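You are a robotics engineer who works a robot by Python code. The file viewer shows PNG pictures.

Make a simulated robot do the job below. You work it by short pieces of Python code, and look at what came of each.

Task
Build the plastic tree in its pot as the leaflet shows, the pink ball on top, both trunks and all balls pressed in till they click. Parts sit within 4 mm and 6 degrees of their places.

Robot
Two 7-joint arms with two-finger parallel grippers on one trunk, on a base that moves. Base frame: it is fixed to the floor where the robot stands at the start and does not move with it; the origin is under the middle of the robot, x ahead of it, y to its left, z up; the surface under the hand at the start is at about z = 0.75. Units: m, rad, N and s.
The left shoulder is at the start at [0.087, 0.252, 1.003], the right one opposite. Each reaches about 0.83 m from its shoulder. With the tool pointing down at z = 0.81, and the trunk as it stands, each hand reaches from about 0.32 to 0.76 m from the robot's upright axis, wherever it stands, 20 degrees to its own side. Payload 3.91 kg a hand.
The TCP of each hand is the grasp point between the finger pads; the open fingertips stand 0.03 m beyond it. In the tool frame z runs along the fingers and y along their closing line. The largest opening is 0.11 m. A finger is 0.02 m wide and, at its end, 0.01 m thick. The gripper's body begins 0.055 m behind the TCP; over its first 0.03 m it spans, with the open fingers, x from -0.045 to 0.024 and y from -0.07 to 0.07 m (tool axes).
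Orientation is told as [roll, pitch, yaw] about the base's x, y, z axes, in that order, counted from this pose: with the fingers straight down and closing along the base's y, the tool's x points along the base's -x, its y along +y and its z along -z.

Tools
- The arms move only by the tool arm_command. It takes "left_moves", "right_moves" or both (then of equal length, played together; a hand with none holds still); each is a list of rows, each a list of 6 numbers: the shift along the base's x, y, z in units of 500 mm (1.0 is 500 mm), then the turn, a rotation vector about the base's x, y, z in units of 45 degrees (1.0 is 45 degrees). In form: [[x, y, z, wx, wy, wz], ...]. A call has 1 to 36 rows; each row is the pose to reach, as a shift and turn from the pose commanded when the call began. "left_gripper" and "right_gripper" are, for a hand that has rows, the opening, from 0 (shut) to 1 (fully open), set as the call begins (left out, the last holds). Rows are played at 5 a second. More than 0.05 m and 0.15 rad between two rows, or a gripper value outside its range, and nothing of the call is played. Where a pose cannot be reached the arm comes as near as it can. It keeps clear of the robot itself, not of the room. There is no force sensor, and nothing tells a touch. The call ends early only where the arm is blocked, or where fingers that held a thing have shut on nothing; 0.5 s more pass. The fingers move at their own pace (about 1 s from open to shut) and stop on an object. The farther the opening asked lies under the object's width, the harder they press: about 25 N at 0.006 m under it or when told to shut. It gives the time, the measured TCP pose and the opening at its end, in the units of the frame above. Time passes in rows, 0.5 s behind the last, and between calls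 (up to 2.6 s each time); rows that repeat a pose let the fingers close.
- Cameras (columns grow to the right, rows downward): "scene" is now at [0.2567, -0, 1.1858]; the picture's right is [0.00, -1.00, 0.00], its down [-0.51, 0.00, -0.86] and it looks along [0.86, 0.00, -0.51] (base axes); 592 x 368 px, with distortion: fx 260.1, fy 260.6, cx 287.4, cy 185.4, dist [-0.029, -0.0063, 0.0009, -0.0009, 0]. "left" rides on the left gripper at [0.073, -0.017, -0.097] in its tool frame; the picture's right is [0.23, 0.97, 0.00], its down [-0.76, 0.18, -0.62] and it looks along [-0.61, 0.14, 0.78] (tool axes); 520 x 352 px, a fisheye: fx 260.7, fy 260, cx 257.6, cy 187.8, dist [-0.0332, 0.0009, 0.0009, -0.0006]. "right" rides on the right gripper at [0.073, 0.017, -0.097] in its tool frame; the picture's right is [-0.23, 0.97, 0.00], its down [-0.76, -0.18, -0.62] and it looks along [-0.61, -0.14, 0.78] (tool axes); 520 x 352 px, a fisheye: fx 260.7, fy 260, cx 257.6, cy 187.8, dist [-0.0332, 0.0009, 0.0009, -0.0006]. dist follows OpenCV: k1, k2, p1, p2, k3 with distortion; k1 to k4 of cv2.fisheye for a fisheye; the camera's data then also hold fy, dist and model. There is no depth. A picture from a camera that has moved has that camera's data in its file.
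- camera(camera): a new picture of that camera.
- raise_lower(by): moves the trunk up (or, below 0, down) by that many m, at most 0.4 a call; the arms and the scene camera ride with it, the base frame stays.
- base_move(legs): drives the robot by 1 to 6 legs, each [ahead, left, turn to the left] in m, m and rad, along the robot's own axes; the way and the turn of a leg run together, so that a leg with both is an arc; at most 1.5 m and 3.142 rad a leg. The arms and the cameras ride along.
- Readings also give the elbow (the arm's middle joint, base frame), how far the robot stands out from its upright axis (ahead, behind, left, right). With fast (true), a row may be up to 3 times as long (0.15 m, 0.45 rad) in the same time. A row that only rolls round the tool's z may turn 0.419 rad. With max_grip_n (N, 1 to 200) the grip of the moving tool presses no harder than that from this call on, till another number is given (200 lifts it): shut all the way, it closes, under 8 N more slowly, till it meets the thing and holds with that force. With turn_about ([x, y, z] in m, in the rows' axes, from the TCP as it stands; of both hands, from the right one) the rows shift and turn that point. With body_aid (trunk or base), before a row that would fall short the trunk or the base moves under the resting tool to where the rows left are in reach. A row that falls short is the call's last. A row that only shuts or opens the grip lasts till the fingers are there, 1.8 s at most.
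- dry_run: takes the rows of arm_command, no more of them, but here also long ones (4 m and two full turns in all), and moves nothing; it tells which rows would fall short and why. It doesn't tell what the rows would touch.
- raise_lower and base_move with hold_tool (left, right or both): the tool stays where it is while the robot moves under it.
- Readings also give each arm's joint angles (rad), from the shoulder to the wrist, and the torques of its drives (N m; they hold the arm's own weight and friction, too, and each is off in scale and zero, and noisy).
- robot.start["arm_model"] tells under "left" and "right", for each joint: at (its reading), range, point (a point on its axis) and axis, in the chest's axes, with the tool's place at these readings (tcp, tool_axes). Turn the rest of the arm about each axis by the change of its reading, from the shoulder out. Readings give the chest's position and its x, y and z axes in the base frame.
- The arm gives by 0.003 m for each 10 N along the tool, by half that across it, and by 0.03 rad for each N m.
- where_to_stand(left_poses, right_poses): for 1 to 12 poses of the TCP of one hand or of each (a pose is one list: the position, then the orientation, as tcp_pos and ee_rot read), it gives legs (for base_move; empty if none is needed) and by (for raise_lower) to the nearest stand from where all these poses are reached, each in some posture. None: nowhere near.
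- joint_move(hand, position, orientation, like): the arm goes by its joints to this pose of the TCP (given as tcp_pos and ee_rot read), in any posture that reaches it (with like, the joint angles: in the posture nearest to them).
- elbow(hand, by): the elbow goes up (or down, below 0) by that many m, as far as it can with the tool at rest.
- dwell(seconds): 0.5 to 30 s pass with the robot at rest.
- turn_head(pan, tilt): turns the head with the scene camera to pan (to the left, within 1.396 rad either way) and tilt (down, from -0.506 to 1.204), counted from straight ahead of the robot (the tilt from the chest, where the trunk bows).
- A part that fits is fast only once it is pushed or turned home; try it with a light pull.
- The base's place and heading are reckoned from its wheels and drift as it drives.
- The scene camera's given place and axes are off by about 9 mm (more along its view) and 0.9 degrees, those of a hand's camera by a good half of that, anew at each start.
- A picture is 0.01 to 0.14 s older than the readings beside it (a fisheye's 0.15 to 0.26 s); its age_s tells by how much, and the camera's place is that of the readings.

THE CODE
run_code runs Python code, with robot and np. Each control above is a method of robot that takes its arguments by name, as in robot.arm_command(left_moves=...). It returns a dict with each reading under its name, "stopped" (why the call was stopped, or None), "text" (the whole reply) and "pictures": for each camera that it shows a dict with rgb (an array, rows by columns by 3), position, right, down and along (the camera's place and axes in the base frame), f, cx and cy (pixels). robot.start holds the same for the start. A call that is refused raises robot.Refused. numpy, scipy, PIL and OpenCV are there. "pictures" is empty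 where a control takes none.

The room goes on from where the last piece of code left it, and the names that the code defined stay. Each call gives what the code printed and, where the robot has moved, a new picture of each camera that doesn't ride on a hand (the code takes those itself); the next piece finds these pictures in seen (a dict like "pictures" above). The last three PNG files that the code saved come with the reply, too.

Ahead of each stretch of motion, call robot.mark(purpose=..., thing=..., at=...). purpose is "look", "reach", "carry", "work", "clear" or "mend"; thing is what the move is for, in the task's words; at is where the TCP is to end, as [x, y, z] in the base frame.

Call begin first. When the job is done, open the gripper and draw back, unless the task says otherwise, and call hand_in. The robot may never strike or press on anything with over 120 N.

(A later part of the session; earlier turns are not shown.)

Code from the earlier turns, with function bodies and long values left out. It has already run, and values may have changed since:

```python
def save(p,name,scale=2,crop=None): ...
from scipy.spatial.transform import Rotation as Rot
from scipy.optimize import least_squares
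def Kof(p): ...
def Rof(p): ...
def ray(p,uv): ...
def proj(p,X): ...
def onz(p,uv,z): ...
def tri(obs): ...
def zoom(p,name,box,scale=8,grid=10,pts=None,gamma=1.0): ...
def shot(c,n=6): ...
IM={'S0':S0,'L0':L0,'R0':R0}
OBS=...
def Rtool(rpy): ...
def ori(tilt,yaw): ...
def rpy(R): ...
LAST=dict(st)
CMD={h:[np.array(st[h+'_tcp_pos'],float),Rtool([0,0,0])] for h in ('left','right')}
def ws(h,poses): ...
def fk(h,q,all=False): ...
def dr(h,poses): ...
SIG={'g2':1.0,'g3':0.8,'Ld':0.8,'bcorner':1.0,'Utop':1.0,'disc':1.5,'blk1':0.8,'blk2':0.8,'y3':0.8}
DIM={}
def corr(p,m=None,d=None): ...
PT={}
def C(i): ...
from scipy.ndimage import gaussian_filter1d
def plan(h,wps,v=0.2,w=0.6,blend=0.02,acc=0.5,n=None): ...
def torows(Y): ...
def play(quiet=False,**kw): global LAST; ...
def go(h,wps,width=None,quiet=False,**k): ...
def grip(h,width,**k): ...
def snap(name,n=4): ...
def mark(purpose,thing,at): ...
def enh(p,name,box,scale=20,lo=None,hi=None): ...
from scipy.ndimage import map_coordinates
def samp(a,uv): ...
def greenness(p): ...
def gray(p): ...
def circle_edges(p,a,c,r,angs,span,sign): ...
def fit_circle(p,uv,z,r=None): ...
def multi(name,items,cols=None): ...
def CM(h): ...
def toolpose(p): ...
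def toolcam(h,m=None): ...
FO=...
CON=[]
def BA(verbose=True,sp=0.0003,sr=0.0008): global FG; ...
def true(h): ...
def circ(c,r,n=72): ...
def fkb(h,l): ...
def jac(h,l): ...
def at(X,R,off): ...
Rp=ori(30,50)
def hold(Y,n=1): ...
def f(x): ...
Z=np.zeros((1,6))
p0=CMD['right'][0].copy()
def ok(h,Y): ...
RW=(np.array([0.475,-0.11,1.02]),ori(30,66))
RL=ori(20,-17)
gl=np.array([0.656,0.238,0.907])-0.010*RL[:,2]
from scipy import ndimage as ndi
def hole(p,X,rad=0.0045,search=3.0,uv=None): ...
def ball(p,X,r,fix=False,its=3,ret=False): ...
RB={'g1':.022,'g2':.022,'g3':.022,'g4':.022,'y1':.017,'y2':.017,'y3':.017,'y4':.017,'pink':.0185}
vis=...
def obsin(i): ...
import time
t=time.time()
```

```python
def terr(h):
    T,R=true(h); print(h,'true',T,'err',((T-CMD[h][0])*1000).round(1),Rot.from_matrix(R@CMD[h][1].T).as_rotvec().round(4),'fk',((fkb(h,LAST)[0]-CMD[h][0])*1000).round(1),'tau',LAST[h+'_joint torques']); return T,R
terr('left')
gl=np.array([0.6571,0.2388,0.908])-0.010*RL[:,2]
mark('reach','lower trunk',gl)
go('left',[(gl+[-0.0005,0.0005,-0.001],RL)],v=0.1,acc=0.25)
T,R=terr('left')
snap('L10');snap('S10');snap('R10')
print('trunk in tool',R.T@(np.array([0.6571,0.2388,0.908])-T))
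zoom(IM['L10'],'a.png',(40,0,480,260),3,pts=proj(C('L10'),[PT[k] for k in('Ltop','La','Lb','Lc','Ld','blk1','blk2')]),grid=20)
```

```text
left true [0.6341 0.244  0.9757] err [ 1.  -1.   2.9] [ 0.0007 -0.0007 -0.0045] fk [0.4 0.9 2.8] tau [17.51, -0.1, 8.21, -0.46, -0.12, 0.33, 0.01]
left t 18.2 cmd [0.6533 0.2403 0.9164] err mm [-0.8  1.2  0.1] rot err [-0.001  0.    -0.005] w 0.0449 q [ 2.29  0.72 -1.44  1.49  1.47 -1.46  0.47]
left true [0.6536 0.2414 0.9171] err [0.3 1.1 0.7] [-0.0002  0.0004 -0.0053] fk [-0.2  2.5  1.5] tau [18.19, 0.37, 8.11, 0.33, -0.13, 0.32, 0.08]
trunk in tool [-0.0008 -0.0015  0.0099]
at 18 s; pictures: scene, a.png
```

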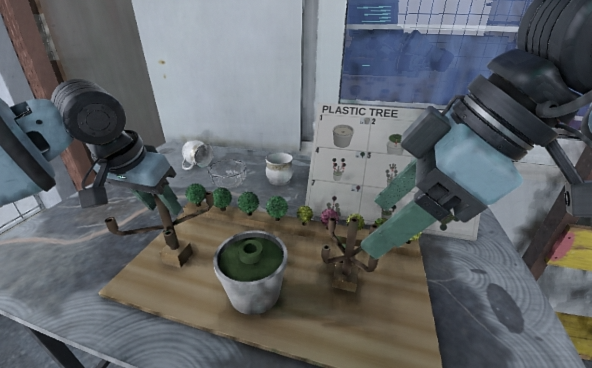

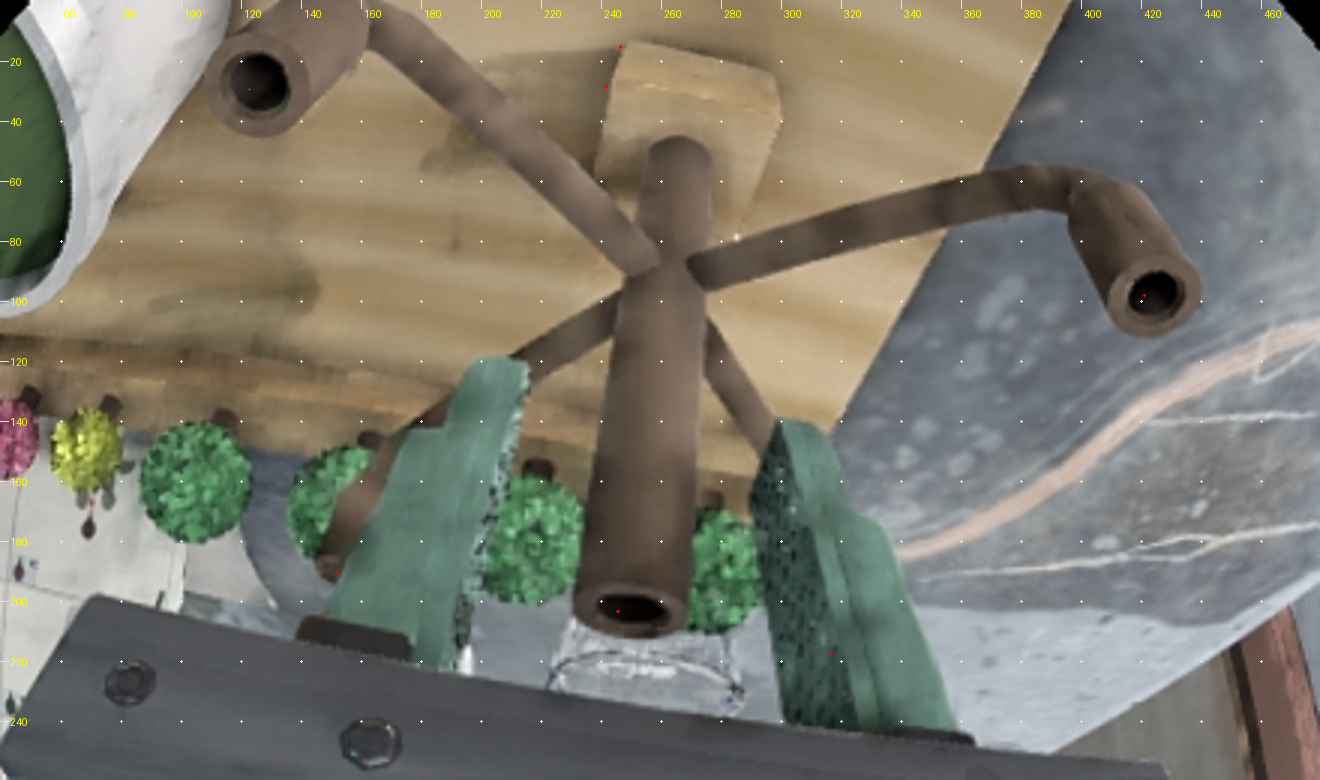

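```python
for k in RB: RB[k]={'g':0.025,'y':0.019,'p':0.020}[k[0]]
def locate(i,holes=(),balls=(),extra=(),sp=0.002,sr=0.003,search=8,store=True,verbose=True):
    """small pose correction of picture i from known points"""
    p=corr(IM[i]); o=[(k,PT[k],uv) for k,uv in extra]
    for k in holes: o.append((k,PT[k],hole(p,PT[k],{'hub':0.0105,'Ltop':0.0055,'Ttop':0.0055}.get(k,0.0045),search=search)))
    for k in balls:
        b=ball(p,PT[k],RB[k])
        if b is not None and b[2]>25: o.append((k,PT[k],b[0]))
    o=[x for x in o if np.isfinite(x[2]).all()]
    X=np.array([x[1] for x in o]); U=np.array([x[2] for x in o])
    s=least_squares(lambda d:np.r_[d/([sp]*3+[sr]*3),((proj(corr(IM[i],d=d),X)-U)/0.4).ravel()],np.zeros(6),x_scale=0.001,loss='soft_l1',f_scale=1.5)
    if store: DIM[i]=s.x
    if verbose: print(i,'shift mm',(Rof(p)@s.x[:3]*1000).round(1),'rot',(Rof(p)@s.x[3:]).round(4),{x[0]:tuple(float(v) for v in (r*0.4).round(1)) for x,r in zip(o,s.fun[6:].reshape(-1,2))})
    return o
def seen_tool(i):
    """tool pose that goes with the corrected picture"""
    q=C(i); tc=toolcam(IM[i]['cam']); R=Rof(q)@Rof(tc).T; return q['position']-R@tc['position'],R
o10=locate('L10',['Ltop','La','Lb'],['g4','g2','y1','pink'])
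T,R=seen_tool('L10'); print((T-CMD['left'][0])*1000,'trunk in tool',R.T@(np.array([0.6571,0.2388,0.908])-T))
grip('left',0.0)
terr('left')
snap('L11');snap('S11');snap('R11')
o=locate('L11',[],['g4','y1','pink','y2'])
T,R=seen_tool('L11'); print((T-CMD['left'][0])*1000)
zoom(IM['L11'],'a.png',(40,0,480,260),3,pts=proj(C('L11'),[PT[k] for k in('Ltop','La','Lb','Lc','Ld','blk1','blk2')]),grid=20)
```

```text
L10 shift mm [ 0.2 -1.9 -0.2] rot [-0.0009 -0.0038 -0.0023] {'Ltop': (-0.4, -0.1), 'La': (0.3, 0.2), 'Lb': (0.4, -0.2), 'g4': (-0.0, 0.1), 'g2': (-0.5, 0.3), 'y1': (-0.1, 0.0), 'pink': (0.1, -0.2)}
[ 0.6888 -1.0722  0.9001] trunk in tool [0.0003 0.0005 0.0098]
left t 18.9 cmd [0.6533 0.2403 0.9164] err mm [-0.8  1.3  0. ] rot err [ 0.002 -0.    -0.006] w 0.0177 q [ 2.29  0.72 -1.44  1.49  1.47 -1.46  0.47]
left true [0.6535 0.2416 0.917 ] err [0.2 1.3 0.6] [ 0.     -0.     -0.0053] fk [-0.   2.7  1.5] tau [18.45, 0.37, 8.11, 0.08, -0.04, 0.24, 0.02]
L11 shift mm [-0.1 -1.7  0.5] rot [ 0.     -0.0004 -0.0004] {'g4': (-0.1, 0.1), 'y1': (-0.3, -0.1), 'pink': (0.1, -0.1), 'y2': (0.2, 0.0)}
[ 0.1463 -0.4369  1.1843]
at 19 s; pictures: scene, a.png
```

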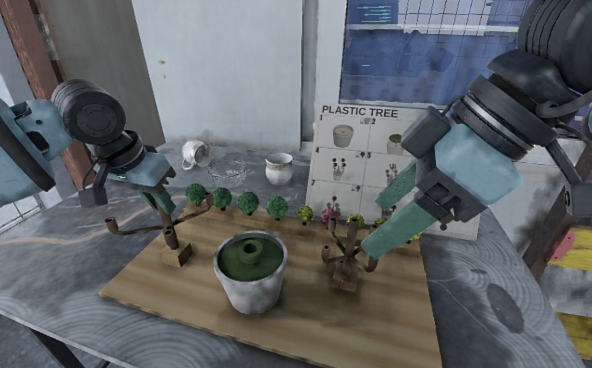

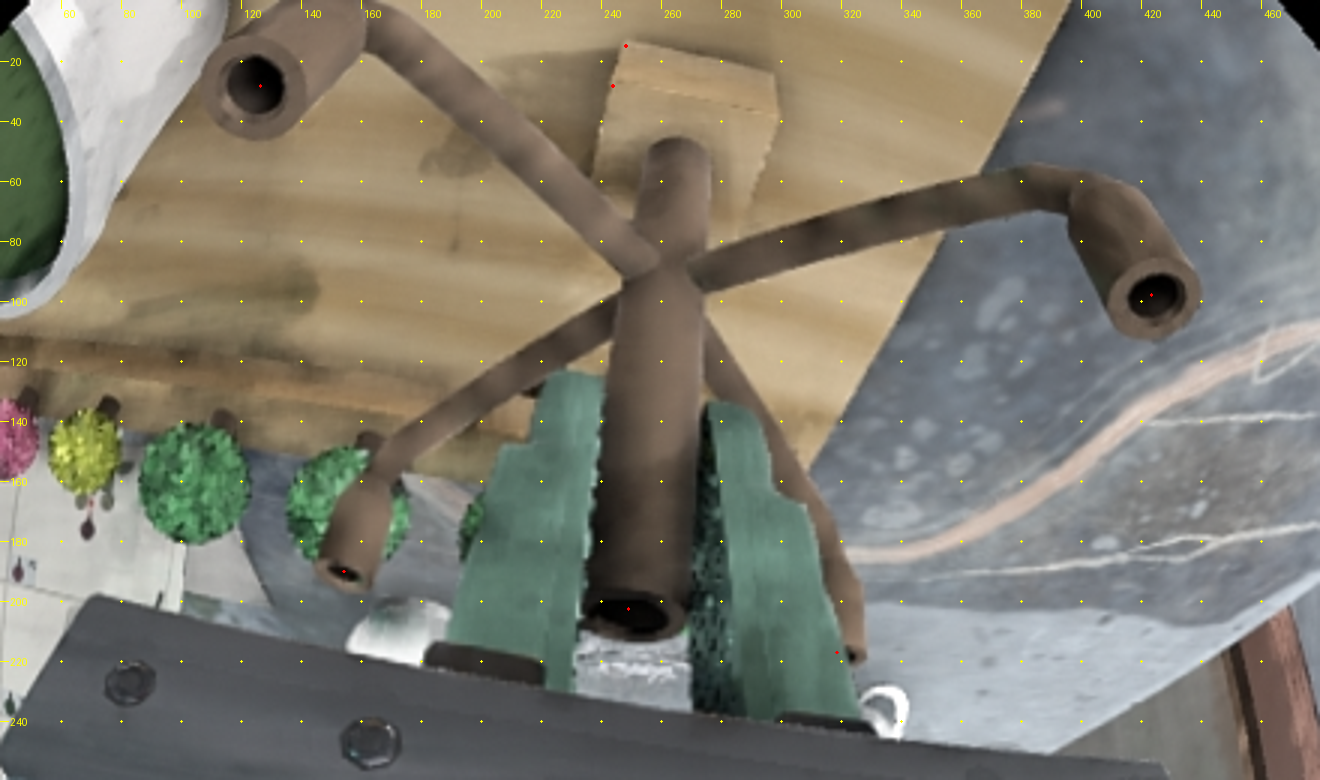

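```python
p0=CMD['left'][0].copy(); gl0=p0.copy()
dxy=np.r_[PT['pot'][:2]-[0.6571,0.2388],0]
mark('carry','lower trunk',p0+dxy+[0,0,0.06])
go('left',[(p0+[0,0,0.06],RL),(p0+0.35*dxy+[0,0,0.128],RL),(p0+dxy+[0,0,0.125],RL)],v=0.15,acc=0.25,blend=0.025)
terr('left')
snap('L12');snap('S12');snap('R12')
def win(p,X,w,h=None):
    u,v=proj(p,X)[0].round().astype(int); h=h or w; return (u-w,v-h,u+w,v+h)
def axis_pts(X,z0,z1,st=0.005): return [np.r_[X[:2],z] for z in np.arange(z0,z1,st)]
def show3(ids,X,ws,pts=None,name='a.png',size=620,asp=1.0,gamma=0.7):
    multi(name,[(IM[i],win(C(i),X,w,int(w*asp)),max(1,size//(2*w)),{'gamma':gamma,'pts':None if pts is None else proj(C(i),pts)}) for i,w in zip(ids,ws)])
show3(['S12','R12','L12'],PT['hub']+[0,0,0.025],[31,38,51],np.r_[circ(PT['hub'],0.011,24),axis_pts(PT['hub'],0.874,0.98,0.01)],asp=1.3)
save(IM['L12'],'b.png',2)
```

```text
left t 22.0 cmd [0.5667 0.0653 1.0414] err mm [-0.8  1.5  0.7] rot err [ 0.001 -0.    -0.006] w 0.0177 q [ 2.52  0.39 -1.36  1.56  1.6  -1.69  0.89]
left true [0.5657 0.0658 1.0416] err [-1.   0.5  0.2] [ 0.0003 -0.0003 -0.0042] fk [-0.3  2.3  1.1] tau [17.36, 1.12, 7.85, -1.69, -0.11, 0.23, 0.04]
at 22 s; pictures: scene, a.png, b.png
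```

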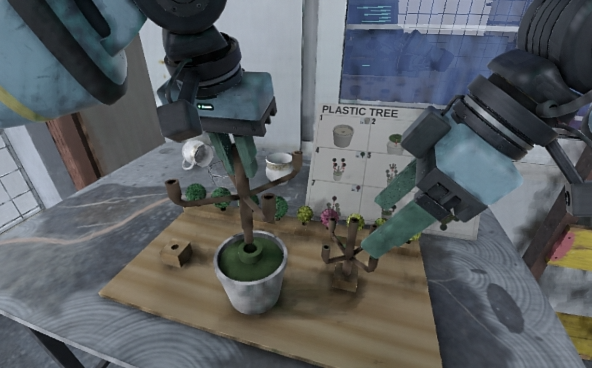

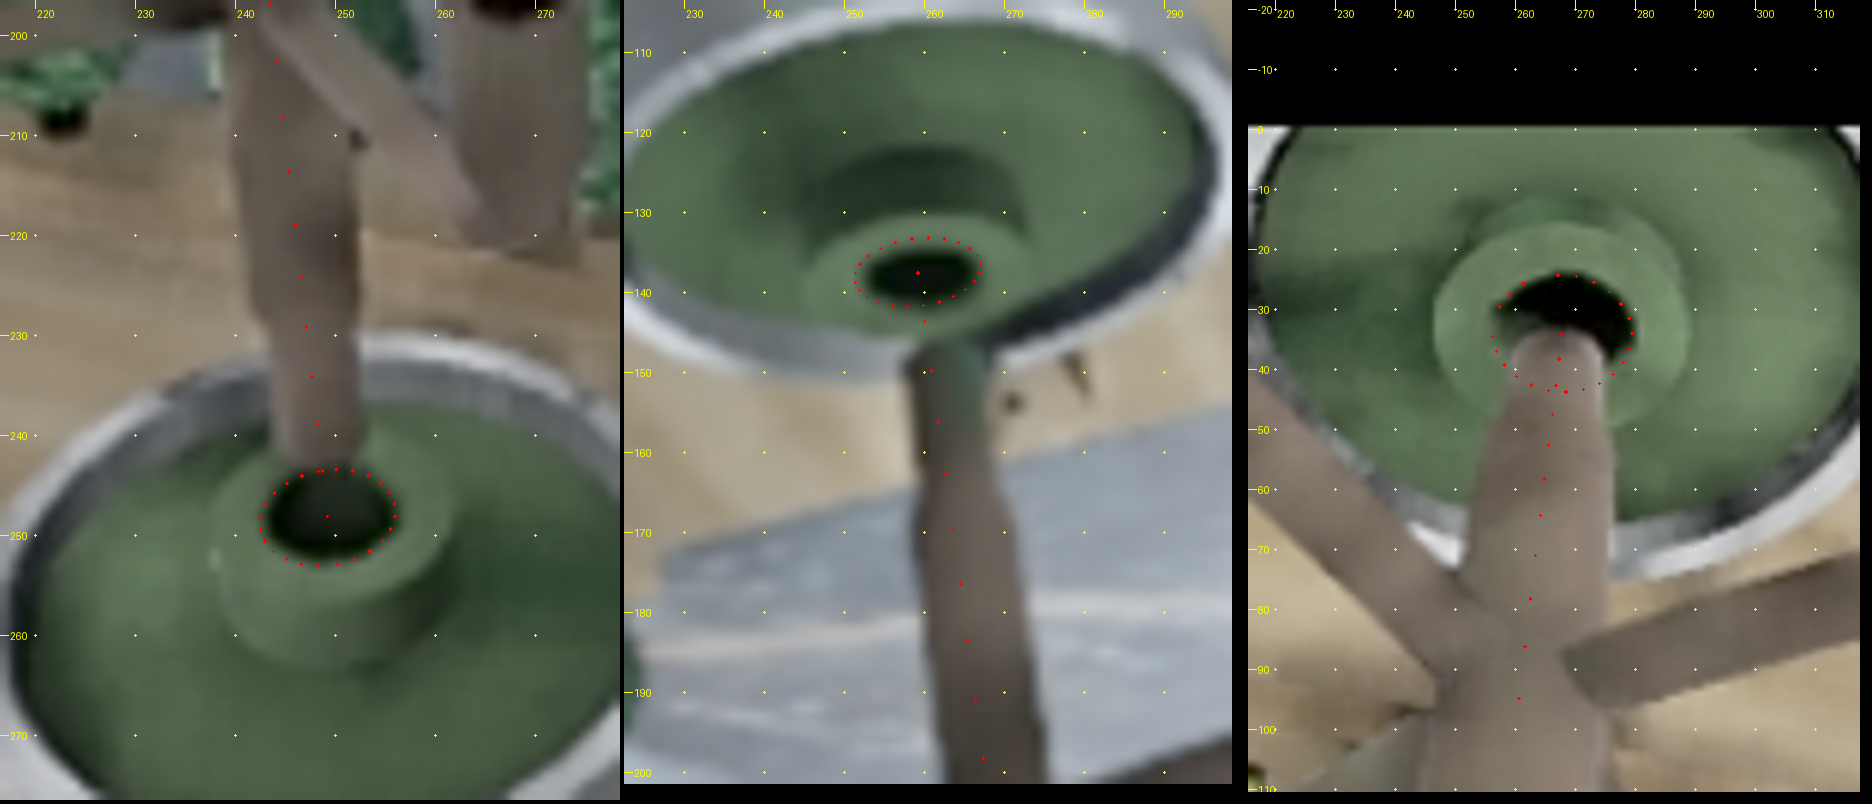

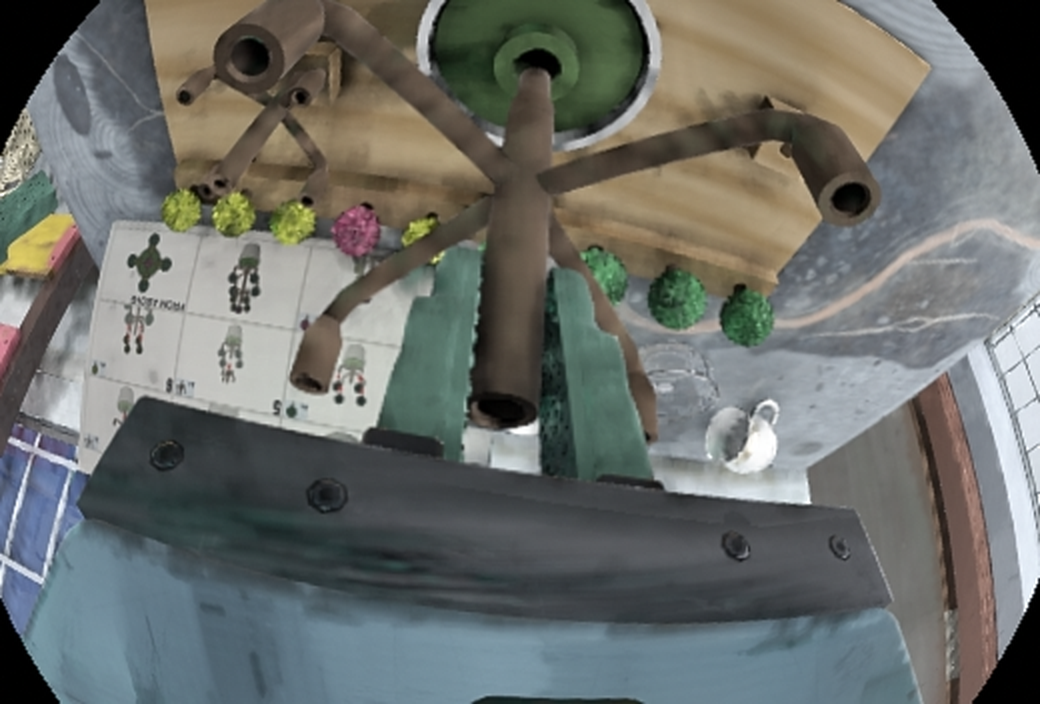

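```python
locate('R12',['hub','Ua','Ub'],['y4','y3','pink','y1'],search=3)
locate('S12',['hub'],['y1','g1'],search=2,sp=0.0005,sr=0.001)
o=locate('L12',['Ua','Ub'],['y4','y3','y2','pink','g1','g2'],extra=[('hub',(267.8,33.9))],search=3)
for k,_,uv in o: OBS[k].append(('L12',uv))
for k,_,uv in o10: OBS[k].append(('L10',uv))
tip,e=tri([(C('R12'),(263.1,149.7)),(C('S12'),(248.0,239.2)),(C('L12'),(266.6,39.5))]); print('tip',tip,e)
sh,e=tri([(C('R12'),(264.8,169)),(C('S12'),(246.8,225))]); print('shoulder',sh,e)
d=CMD['left'][0]-gl0
H={}
for k in ('La','Lb','Lc'):
    o=[(C(i),hole(C(i),PT[k]+d,0.0045,search=6 if i[0]=='L' else 3)) for i in ('S12','L12')]
    H[k],e=tri(o); print(k,H[k],((H[k]-PT[k]-d)*1000).round(1),e,o[1][1], hole(C('L11'),PT[k],0.0045,search=6))
print((H['Lb']+H['Lc'])/2)
print(seen_tool('L12')[0]-CMD['left'][0])
```

```text
R12 shift mm [ 0.8 -0.5 -0.5] rot [-0.0004  0.0015  0.0005] {'hub': (-0.1, -0.0), 'Ua': (0.2, 0.2), 'Ub': (-0.3, -0.1), 'y4': (-0.0, -0.1), 'y3': (0.0, 0.2), 'pink': (0.1, 0.2), 'y1': (0.1, -0.5)}
S12 shift mm [-0.1  0.  -0.1] rot [-0.0003  0.0005 -0.    ] {'hub': (-0.3, 0.1), 'y1': (0.3, -0.2), 'g1': (0.1, 0.5)}
L12 shift mm [0.1 0.1 0.7] rot [-0.0005 -0.0019 -0.0026] {'hub': (0.3, -0.5), 'Ua': (-0.2, 0.7), 'Ub': (-0.2, -0.7), 'y4': (-0.1, 0.4), 'y3': (0.3, 0.3), 'y2': (0.3, -0.3), 'pink': (0.4, -0.1), 'g1': (-0.3, 0.0), 'g2': (-0.8, 0.4)}
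tip [0.5681 0.0639 0.8946] [array([-0.1,  0.3]), array([0.1, 0.3]), array([0. , 0.1])]
shoulder [0.5693 0.0636 0.9231] [array([ 0., -0.]), array([-0., -0.])]
La [0.4933 0.0216 1.0235] [-0.5 -0.1 -1.5] [array([-0.2,  0.2]), array([-0.6,  0.6])] [126.8604  27.6392] [125.446   27.3799]
Lb [0.5279 0.1421 1.0246] [-0.9  0.8  0.1] [array([-0.8, -0.3]), array([-1.9, -0.6])] [425.3593  98.7336] [425.0922  98.078 ]
Lc [ 0.6123 -0.0136  1.0247] [-0.   0.1 -0.6] [array([ 0.1, -0.4]), array([ 0.2, -0.7])] [153.946  190.6471] [154.1272 190.3596]
[0.5701 0.0642 1.0246]
[-0.0008  0.0004  0.0011]
at 22 s; pictures: none, as the robot has not moved
```

```python
def force(h,ref,l=None):
    l=l or LAST
    J=jac(h,l)[:3]; dt=np.array(l[h+'_joint torques'])-np.array(ref[h+'_joint torques']); W=1/np.array([.6,.6,.5,.5,.2,.2,.2])
    return -np.linalg.lstsq(J.T*W[:,None],dt*W,rcond=None)[0].round(1)
ref=LAST
RL2=Rot.from_rotvec([0,-0.012,0]).as_matrix()@RL
p1=CMD['left'][0]+[0.0007,0,0]
mark('carry','lower trunk',p1+[0,0,-0.071])
go('left',[(p1+[0,0,-0.012],RL2),(p1+[0,0,-0.054],RL2)],v=0.05,acc=0.15,blend=0.005)
terr('left'); print('F',force('left',ref))
snap('L13');snap('S13');snap('R13')
def rel(i,ks=('La','Lb','Lc')):
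    return [hole(C('L11')|{'rgb':IM[i]['rgb']},PT[k],0.0045,search=14).round(1) for k in ks]
print(rel('L12'),rel('L13'))
show3(['S13','R13','L13'],PT['hub']+[0,0,0.025],[31,38,51],np.r_[circ(PT['hub'],0.011,24),axis_pts(PT['hub'],0.874,0.98,0.01)],size=460)
```

```text
left t 23.8 cmd [0.5674 0.0653 0.9874] err mm [-2.5  1.  11.5] rot err [-0.005 -0.018  0.   ] w 0.0177 q [ 2.46  0.43 -1.41  1.66  1.53 -1.6   0.95]
left true [0.5661 0.0657 0.9987] err [-1.3  0.4 11.3] [-0.0072 -0.0167  0.0014] fk [-3.2  1.3 11. ] tau [7.45, 0.08, 0.76, 0.25, 0.93, -0.51, 0.02]
F [-0.2  0.4 20.2]
[array([126.9,  27.6]), array([425.4,  98.7]), array([153.9, 190.6])] [array([125.2,  27.8]), array([425.4,  98.9]), array([154.4, 190.1])]
at 24 s; pictures: scene, a.png
```

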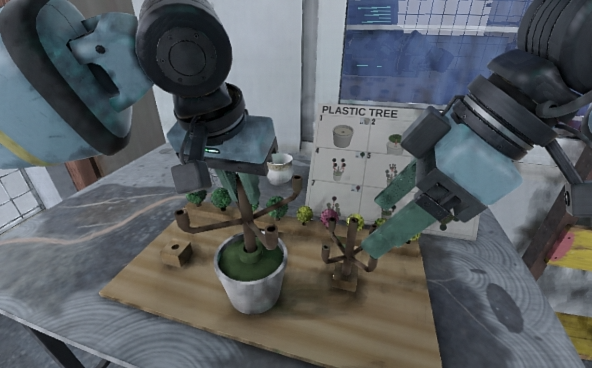

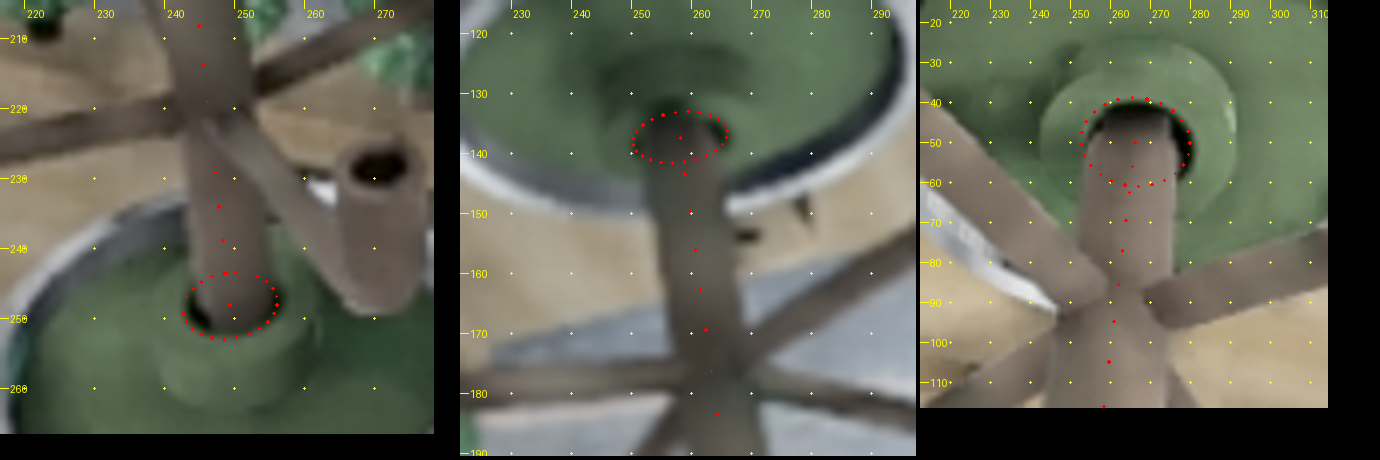

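```python
locate('R13',['Ua','Ub'],['y4','y3','pink','y1'],search=3)
locate('S13',[],['y1','g1'],search=2,sp=0.0005,sr=0.001)
locate('L13',[],['y4','y3','y2','pink','g1','g2'],search=3)
pc=PT['pot']
Q=np.r_[circ(pc+[0,0,0.015],0.0545),circ(PT['hub'],0.0105,24),circ(PT['hub'],0.0195,24),axis_pts(PT['hub'],0.874,0.98,0.01)]
show3(['R12','R13'],PT['hub']+[0,0,0.01],[47,47],Q,size=960,name='a.png')
show3(['L12','L13'],PT['hub']+[0,0,0.0],[80,80],Q,size=960,name='b.png',asp=.8)
show3(['S12','S13'],PT['hub']+[0,0,0.0],[40,40],Q,size=960,name='c.png')
print(LAST['chest position'],LAST['chest axes'],LAST['robot x, y, heading'])
```

```text
R13 shift mm [-0.5 -1.2  0.9] rot [-0.0017 -0.0005 -0.0006] {'Ua': (0.3, 0.3), 'Ub': (-0.1, -0.3), 'y4': (-0.1, 0.1), 'y3': (0.1, 0.2), 'pink': (-0.0, 0.2), 'y1': (-0.3, -0.9)}
S13 shift mm [ 0.  -0.2  0. ] rot [-0.0001 -0.0001 -0.0004] {'y1': (0.2, 0.2), 'g1': (0.0, -0.3)}
L13 shift mm [-0.  -1.4  0. ] rot [ 0.0027 -0.0008 -0.0039] {'y4': (-0.1, -0.3), 'y3': (-0.0, 0.1), 'y2': (0.2, 0.1), 'pink': (-0.1, -0.2), 'g1': (0.0, 0.1), 'g2': (-0.2, 0.2)}
[0.0688, 0.0005, 1.015] [[0.8144, 0.0001, -0.5803], [0.0, 1.0, 0.0001], [0.5803, 0.0, 0.8144]] [0.0025, -0.0016, 0.001]
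at 24 s; pictures: a.png, b.png, c.png
```

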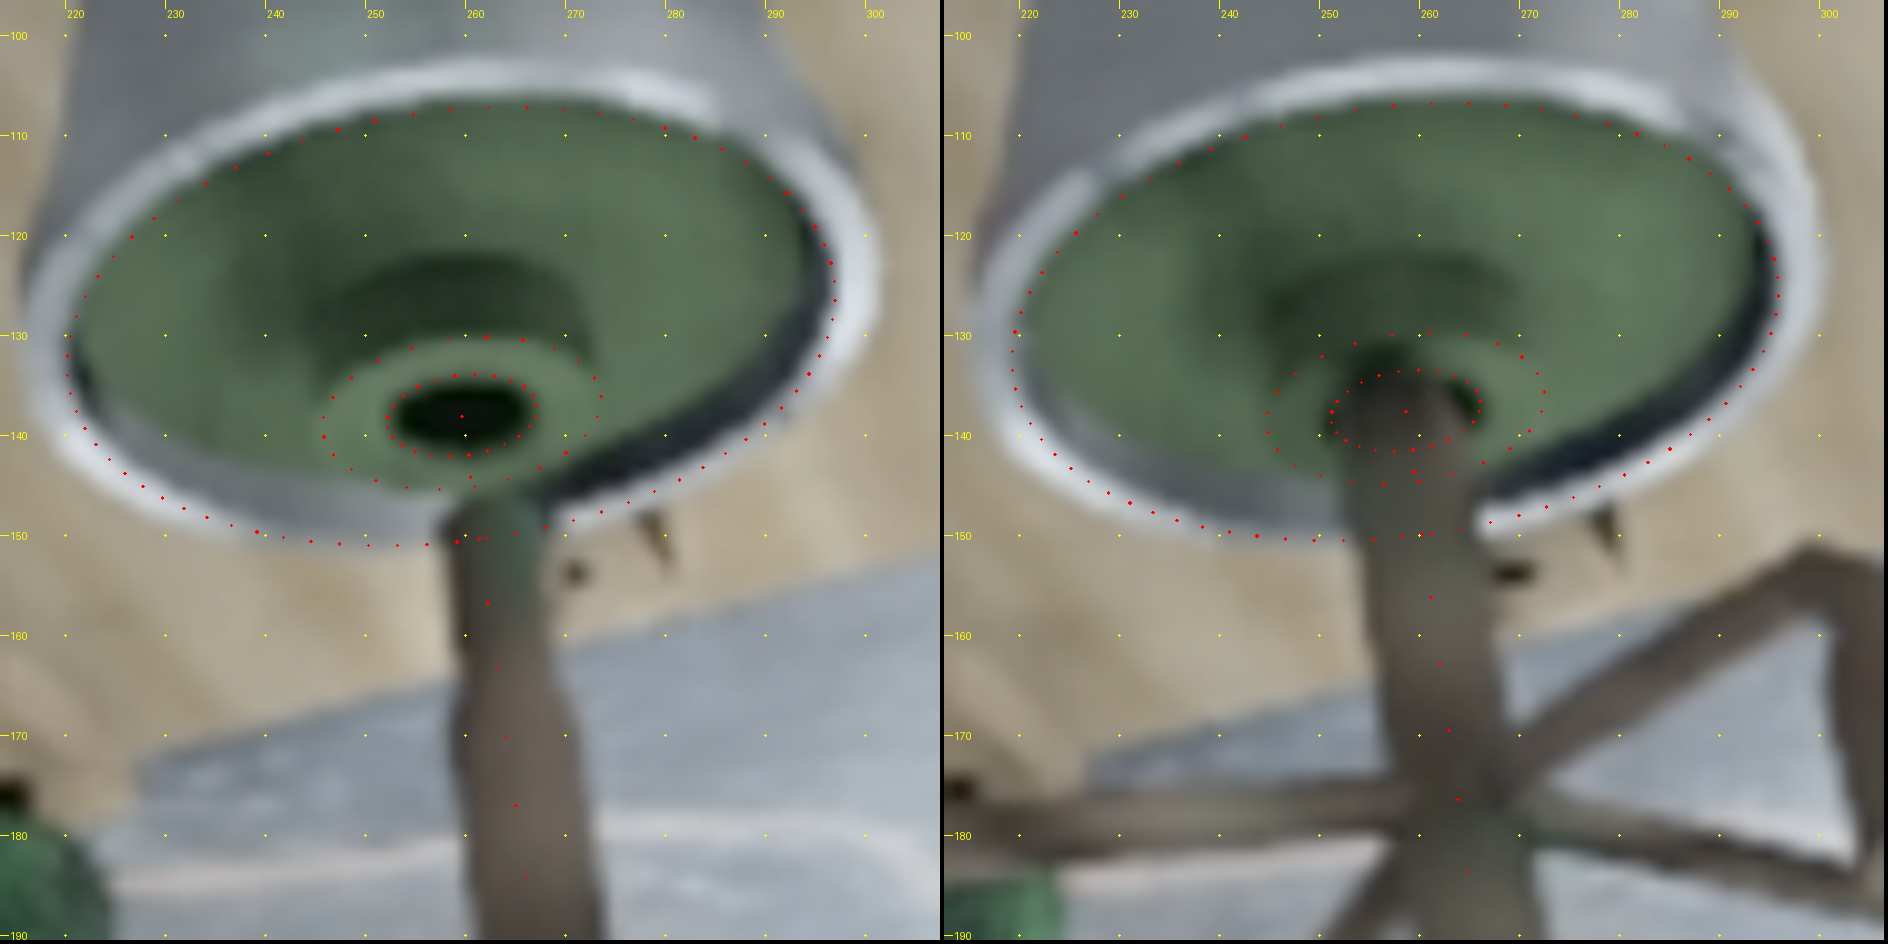

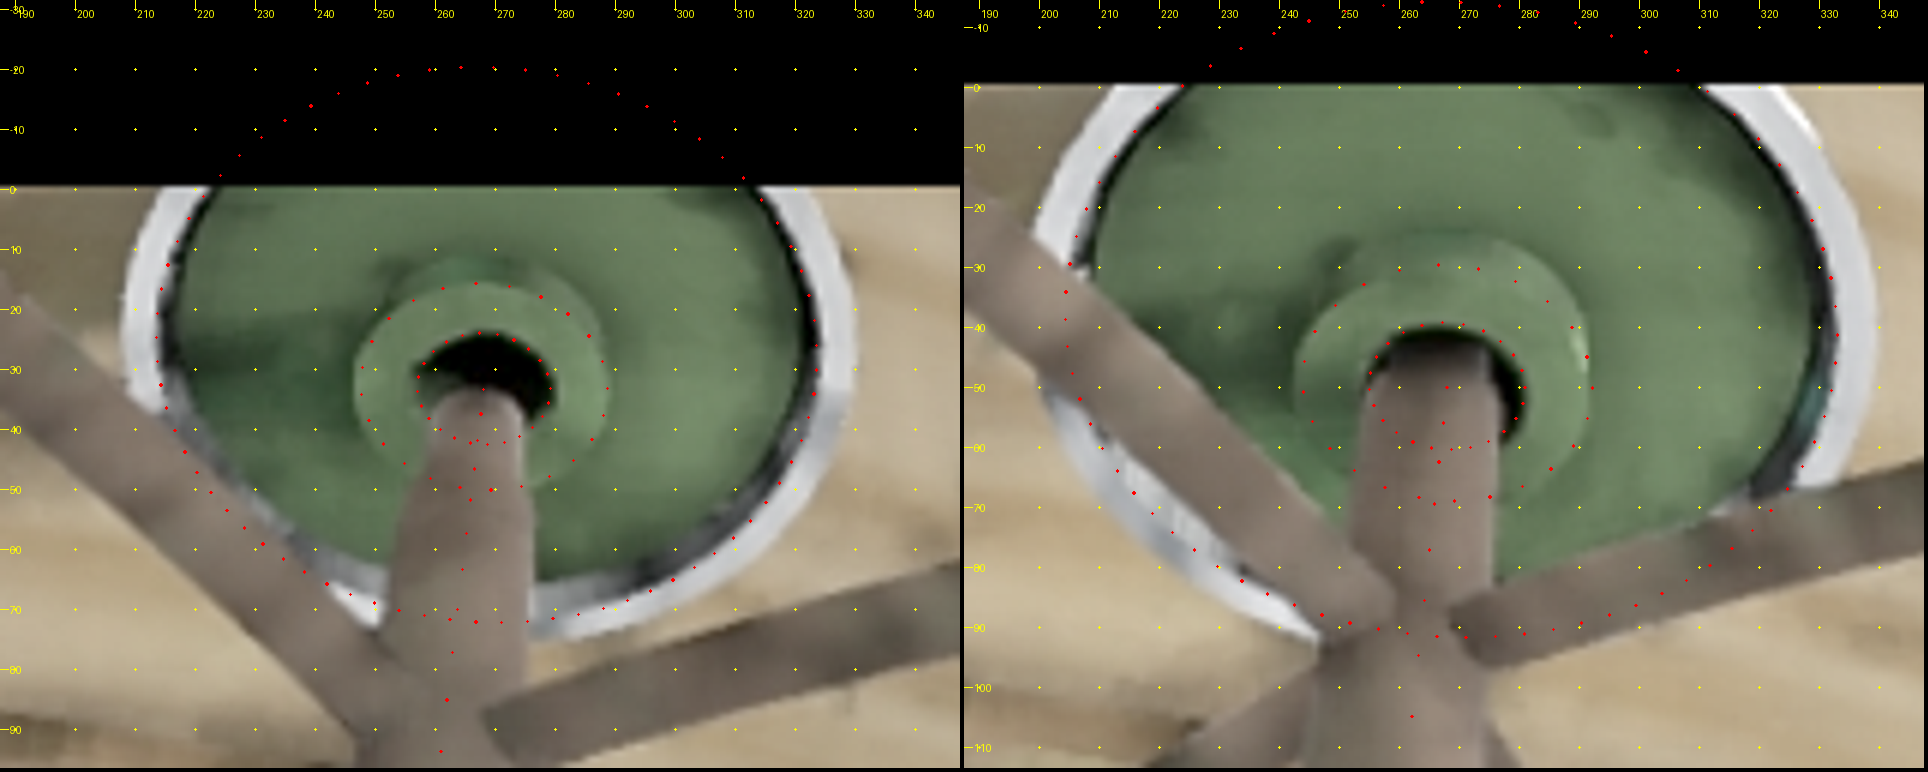

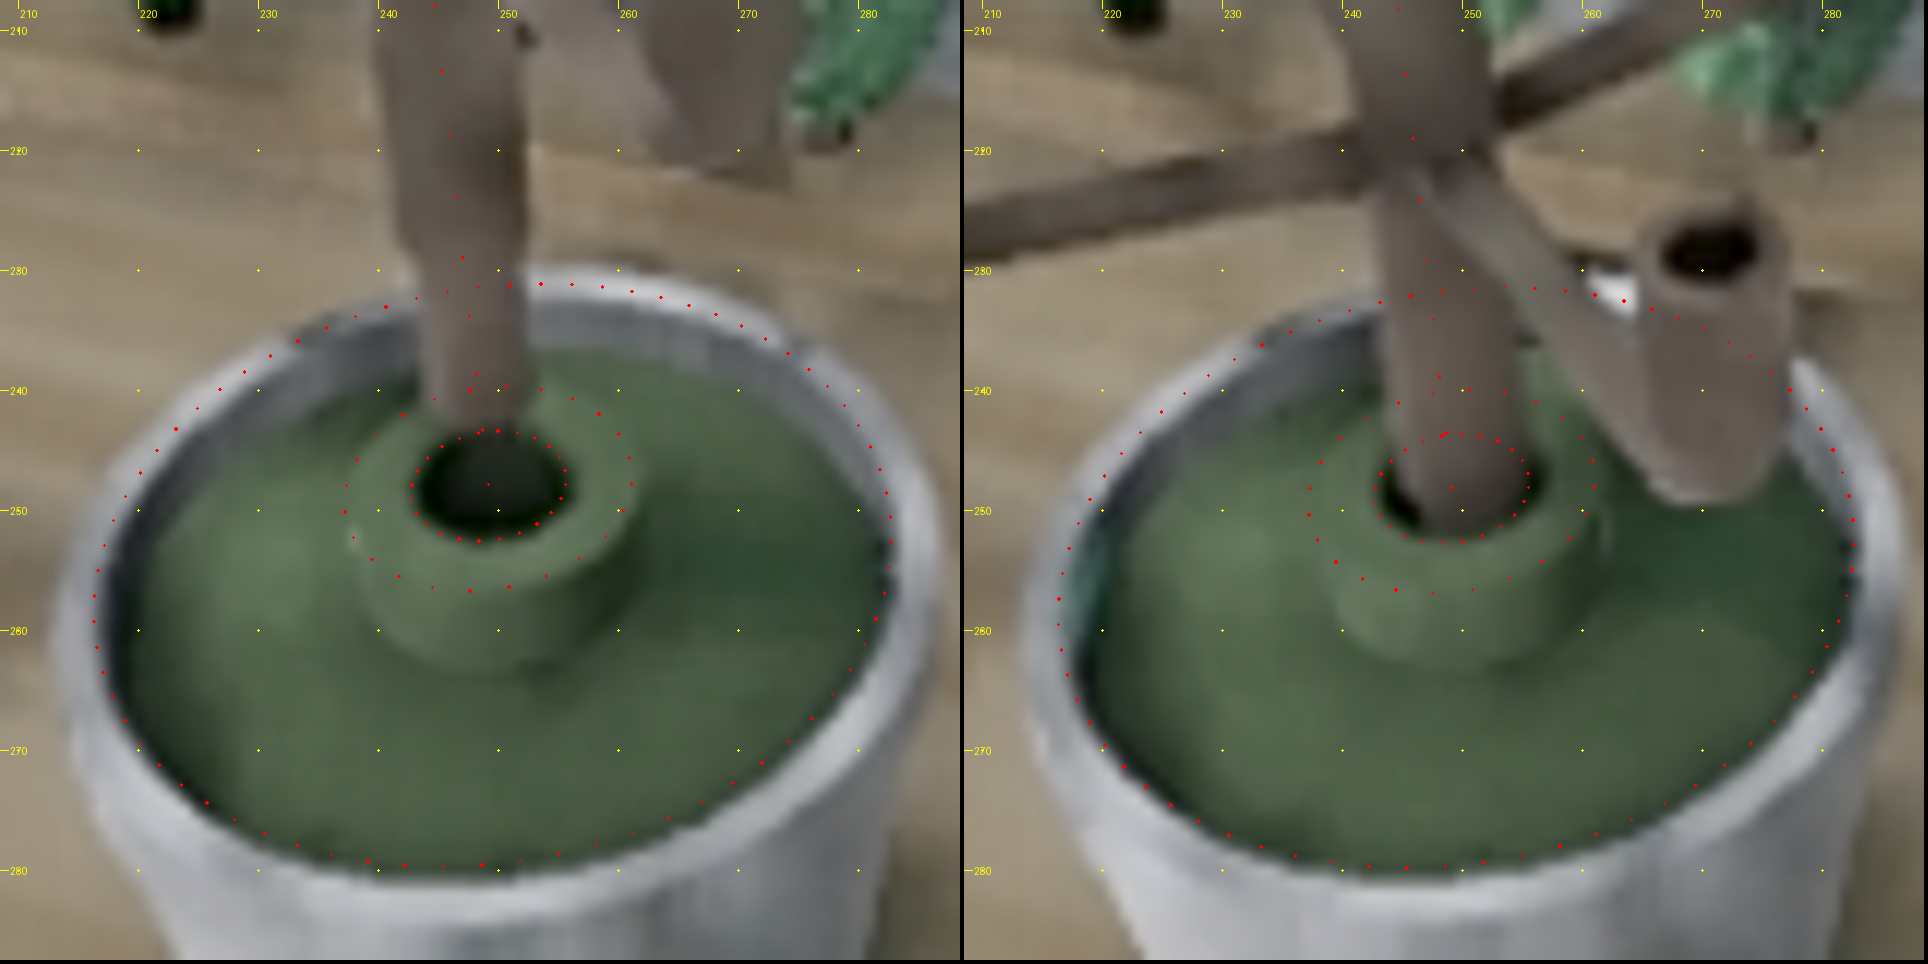

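```python
mark('mend','lower trunk',p1+[0,0,-0.040])
go('left',[(p1+[0,0.0005,-0.040],RL2)],v=0.05,acc=0.15)
terr('left'); print('F',force('left',ref))
snap('L14');snap('S14');snap('R14')
locate('R14',['Ua','Ub'],['y4','y3','pink','y1'],search=3)
locate('S14',[],['y1','g1'],search=2,sp=0.0005,sr=0.001)
locate('L14',[],['y4','y3','y2','pink','g1','g2'],search=3)
print(rel('L14'))
show3(['S14','R14','L14'],PT['hub']+[0,0,0.01],[22,26,38],Q,size=620,asp=1.2)
```

```text
left t 25.1 cmd [0.5674 0.0658 1.0014] err mm [-2.   0.6 -0.8] rot err [ 0.001 -0.001  0.   ] w 0.0177 q [ 2.47  0.42 -1.4   1.64  1.55 -1.62  0.94]
left true [0.5677 0.0651 1.0006] err [ 0.3 -0.7 -0.8] [0.001  0.0007 0.0002] fk [-1.   1.7  2.3] tau [18.43, 0.81, 8.42, -1.76, -0.13, 0.08, 0.01]
F [ 1.  -0.5 -1.9]
R14 shift mm [-1.1  0.1  0. ] rot [-0.0015  0.001  -0.0021] {'Ua': (0.1, 0.3), 'Ub': (0.1, -0.1), 'y4': (-0.1, -0.0), 'y3': (0.1, 0.2), 'pink': (-0.0, 0.1), 'y1': (-0.4, -0.8)}
S14 shift mm [-0.  -0.1  0. ] rot [-0.     -0.0001 -0.0002] {'y1': (0.3, 0.2), 'g1': (-0.1, -0.2)}
L14 shift mm [ 0.  -0.8  1. ] rot [ 0.001  -0.0011 -0.0019] {'y4': (0.2, -0.2), 'y3': (-0.4, -0.1), 'y2': (0.1, 0.1), 'pink': (-0.0, 0.0), 'g1': (0.1, -0.0), 'g2': (-0.1, 0.2)}
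[array([125.4,  27.2]), array([425.3,  98.9]), array([154.7, 190.3])]
at 25 s; pictures: scene, a.png
```

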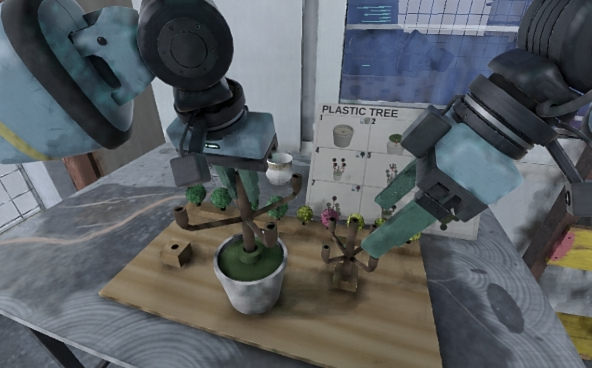

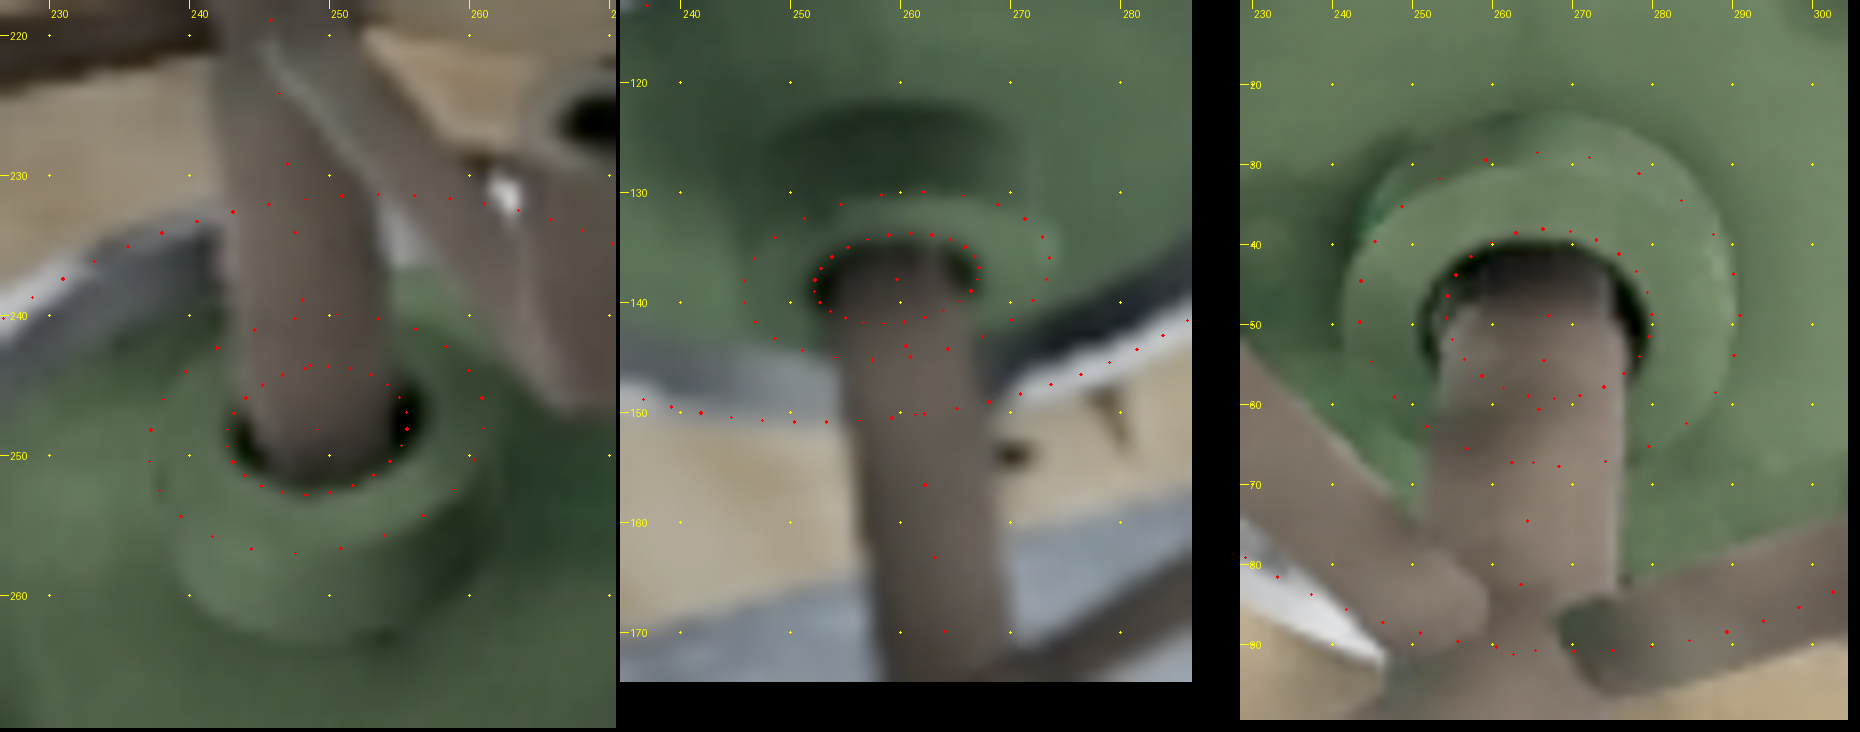

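```python
def lateral(p,X,r,z0,z1,span=0.004,rtol=0.0008):
    """sideways place of an upright rod near X: (direction, offset, radius)"""
    v=np.r_[(X-p['position'])[:2],0]; v/=np.linalg.norm(v); n=np.array([-v[1],v[0],0])
    st=0.00005; ss=np.arange(-r-span-0.004,r+span+0.004,st); zs=np.linspace(z0,z1,12)
    px=np.linalg.norm(np.r_[X[:2],(z0+z1)/2]-p['position'])/260
    G=0
    for z in zs:
        uv=proj(p,np.r_[X[:2],z]+ss[:,None]*n)
        c=np.stack([map_coordinates(p['rgb'][...,k].astype(float),[uv[:,1],uv[:,0]],order=1,mode='nearest') for k in range(3)],1)
        c=np.c_[c.mean(1),2*(c[:,1]-c[:,0]),(c[:,0]+c[:,1])/2-c[:,2]]
        G=G+np.sqrt(np.linalg.norm(gaussian_filter1d(c,0.6*px/st,axis=0,order=1),axis=1))
    best=None
    os_=np.arange(-span,span,st)
    for rr in np.arange(r-rtol,r+rtol+1e-9,st):
        sc=np.interp(os_-rr,ss,G)+np.interp(os_+rr,ss,G); j=sc.argmax()
        if best is None or sc[j]>best[0]: best=(sc[j],os_[j],rr)
    return n[:2],best[1],best[2],px
def solve2(L):
    A=np.array([l[0]/l[3] for l in L]); b=np.array([l[1]/l[3] for l in L]); x=np.linalg.lstsq(A,b,rcond=None)[0]
    return x,[(round(l[1]*1000,2),round(l[2]*1000,1),round((l[1]-l[0]@x)*1000,2)) for l in L]
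def rimlat(p,X,z=0.8625,r=0.0548):
    v=(X-p['position'])[:2]; a=np.degrees(np.arctan2(v[1],v[0])); n=np.array([-v[1],v[0]])/np.linalg.norm(v); o=[]
    for sg in (1,-1):
        e=circle_edges(p,p['rgb'][...,2].astype(float),np.r_[X[:2],z],r,a+sg*np.arange(105,136,2),0.004,1)
        W=onz(p,e[:,:2],z)[:,:2]-X[:2]; o.append(np.median(np.linalg.norm(W,axis=1)))
    return n,(o[0]-o[1])/2/0.866,np.mean(o),np.linalg.norm(np.r_[X[:2],z]-p['position'])/260
def pr(t,x): print(t,(x[0]*1000).round(2),[tuple(map(float,y)) for y in x[1]])
X=PT['hub']
for n in ('12','13','14'):
    ids=[c+n for c in 'SRL']
    pr(n+' rim',solve2([rimlat(C(i),X) for i in ids]))
    for z0,z1 in (((0.925,0.945),) if n=='12' else ((0.882,0.90),(0.90,0.918))):
        pr(n+' trunk %.3f'%z0,solve2([lateral(C(i),X,0.009,z0,z1) for i in ids]))
for i in ('S0','S4','L0','L4'):
    p=C(i); l=rimlat(p,X); h=onz(p,[hole(p,PT['pot'],0.008)],0.8483)[0]; 
    e=circle_edges(p,gray(p),PT['pot'],0.008,np.arange(0,360,10),0.004,1); c,r_,m=fit_circle(p,e,0.8483)
    print(i,'rim',round(l[1]*1000,2),'hole',((h-X)[:2]@l[0]*1000).round(2),((c-X)[:2]@l[0]*1000).round(2),r_)
pr('peg',solve2([lateral(C(c+'12'),X,0.0075,0.899,0.912) for c in 'SRL']))
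```

```text
12 rim [-0.26 -0.21] [(-0.81, 55.9, -0.66), (0.29, 55.9, 0.17), (-0.06, 55.2, 0.19)]
12 trunk 0.925 [-0.96 -0.16] [(-0.75, 8.9, -0.79), (0.95, 8.6, 0.21), (-0.15, 9.1, 0.16)]
13 rim [-0.84 -0.48] [(-1.07, 55.6, -0.77), (0.66, 55.8, 0.19), (-0.43, 54.8, 0.16)]
13 trunk 0.882 [ 0.15 -1.75] [(-2.1, 9.3, -0.35), (-0.95, 9.0, 0.09), (-1.65, 9.0, 0.06)]
13 trunk 0.900 [-0.05 -1.41] [(-2.35, 9.0, -0.97), (-0.45, 8.7, 0.25), (-1.25, 8.6, 0.16)]
14 rim [-0.77 -0.87] [(-0.89, 55.6, -0.2), (0.26, 55.8, 0.05), (-0.92, 54.6, 0.04)]
14 trunk 0.882 [-0.29 -0.9 ] [(-0.7, 9.2, 0.12), (-0.25, 8.9, -0.03), (-0.95, 9.0, -0.02)]
14 trunk 0.900 [-0.33 -0.69] [(-0.5, 8.6, 0.11), (-0.1, 8.7, -0.03), (-0.75, 8.9, -0.02)]
S0 rim -0.78 hole -0.17 -0.47 0.00828407748703045
S4 rim -0.81 hole -0.02 -0.49 0.008267734935985002
L0 rim -0.4 hole -0.47 -0.37 0.008187248919834782
L4 rim -0.38 hole -0.5 -0.41 0.008163485512523097
peg [-1.14 -0.04] [(-0.55, 7.0, -0.74), (1.15, 6.7, 0.19), (-0.05, 7.4, 0.18)]
at 25 s; pictures: none, as the robot has not moved
```

```python
p2=CMD['left'][0]+[-0.0008,0.0005,0]
mark('mend','lower trunk',p2+[0,0,-0.010])
go('left',[(p2+[0,0,-0.001],RL2),(p2+[0,0,-0.010],RL2)],v=0.02,acc=0.08,blend=0.001)
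terr('left'); print('F',force('left',ref))
```

```text
left t 26.2 cmd [0.5666 0.0663 0.9914] err mm [-1.6  0.2 -1.4] rot err [ 0.    -0.001  0.001] w 0.0177 q [ 2.45  0.43 -1.41  1.67  1.53 -1.61  0.95]
left true [0.5667 0.0659 0.9914] err [ 0.1 -0.3  0. ] [ 0.0008 -0.0008  0.0016] fk [-2.   1.6  2.3] tau [17.81, 0.5, 8.04, -1.66, -0.17, 0.05, -0.01]
F [ 0.6 -0.2 -0.7]
at 26 s; pictures: scene
```

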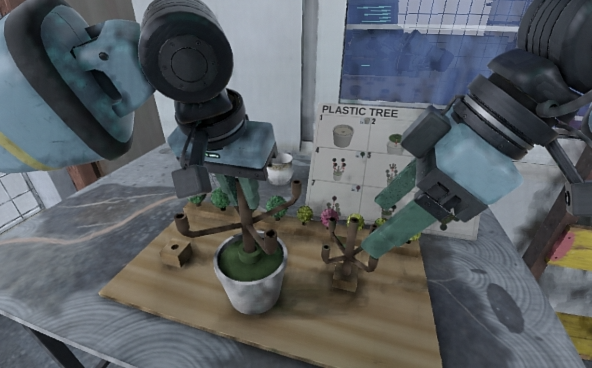

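```python
ref=LAST
p3=np.r_[CMD['left'][0][:2],0.963]
mark('work','lower trunk',p3+[0,0,0.011])
go('left',[(p3,RL2)],v=0.03,acc=0.1)
terr('left'); print('F',force('left',ref))
snap('L15');snap('S15');snap('R15')
locate('L15',[],['y4','y3','y2','pink','g1','g2'],search=3); print(seen_tool('L15')[0],seen_tool('L13')[0],rel('L15'))
```

```text
left t 27.8 cmd [0.5666 0.0663 0.963 ] err mm [0.  0.2 5.5] rot err [-0.004 -0.     0.001] w 0.0177 q [ 2.41  0.44 -1.42  1.7   1.5  -1.58  0.96]
left true [0.5675 0.0668 0.9694] err [0.9 0.5 6.4] [-0.0043 -0.0015  0.0007] fk [-0.6  1.   8.5] tau [12.38, -0.24, 4.48, 0.42, 0.71, -0.45, 0.11]
F [ 2.6  0.1 10.5]
L15 shift mm [-0.7 -0.4  0.2] rot [ 0.002  -0.0003 -0.0052] {'y4': (-0.2, -0.1), 'y3': (-0.4, -0.3), 'y2': (0.4, -0.1), 'pink': (0.3, 0.3), 'g1': (-0.0, -0.1), 'g2': (-0.2, 0.4)}
[0.5667 0.066  0.9695] [0.566  0.0641 0.9987] [array([125.4,  27.6]), array([425.4,  98.9]), array([155.1, 190.7])]
at 28 s; pictures: scene
```

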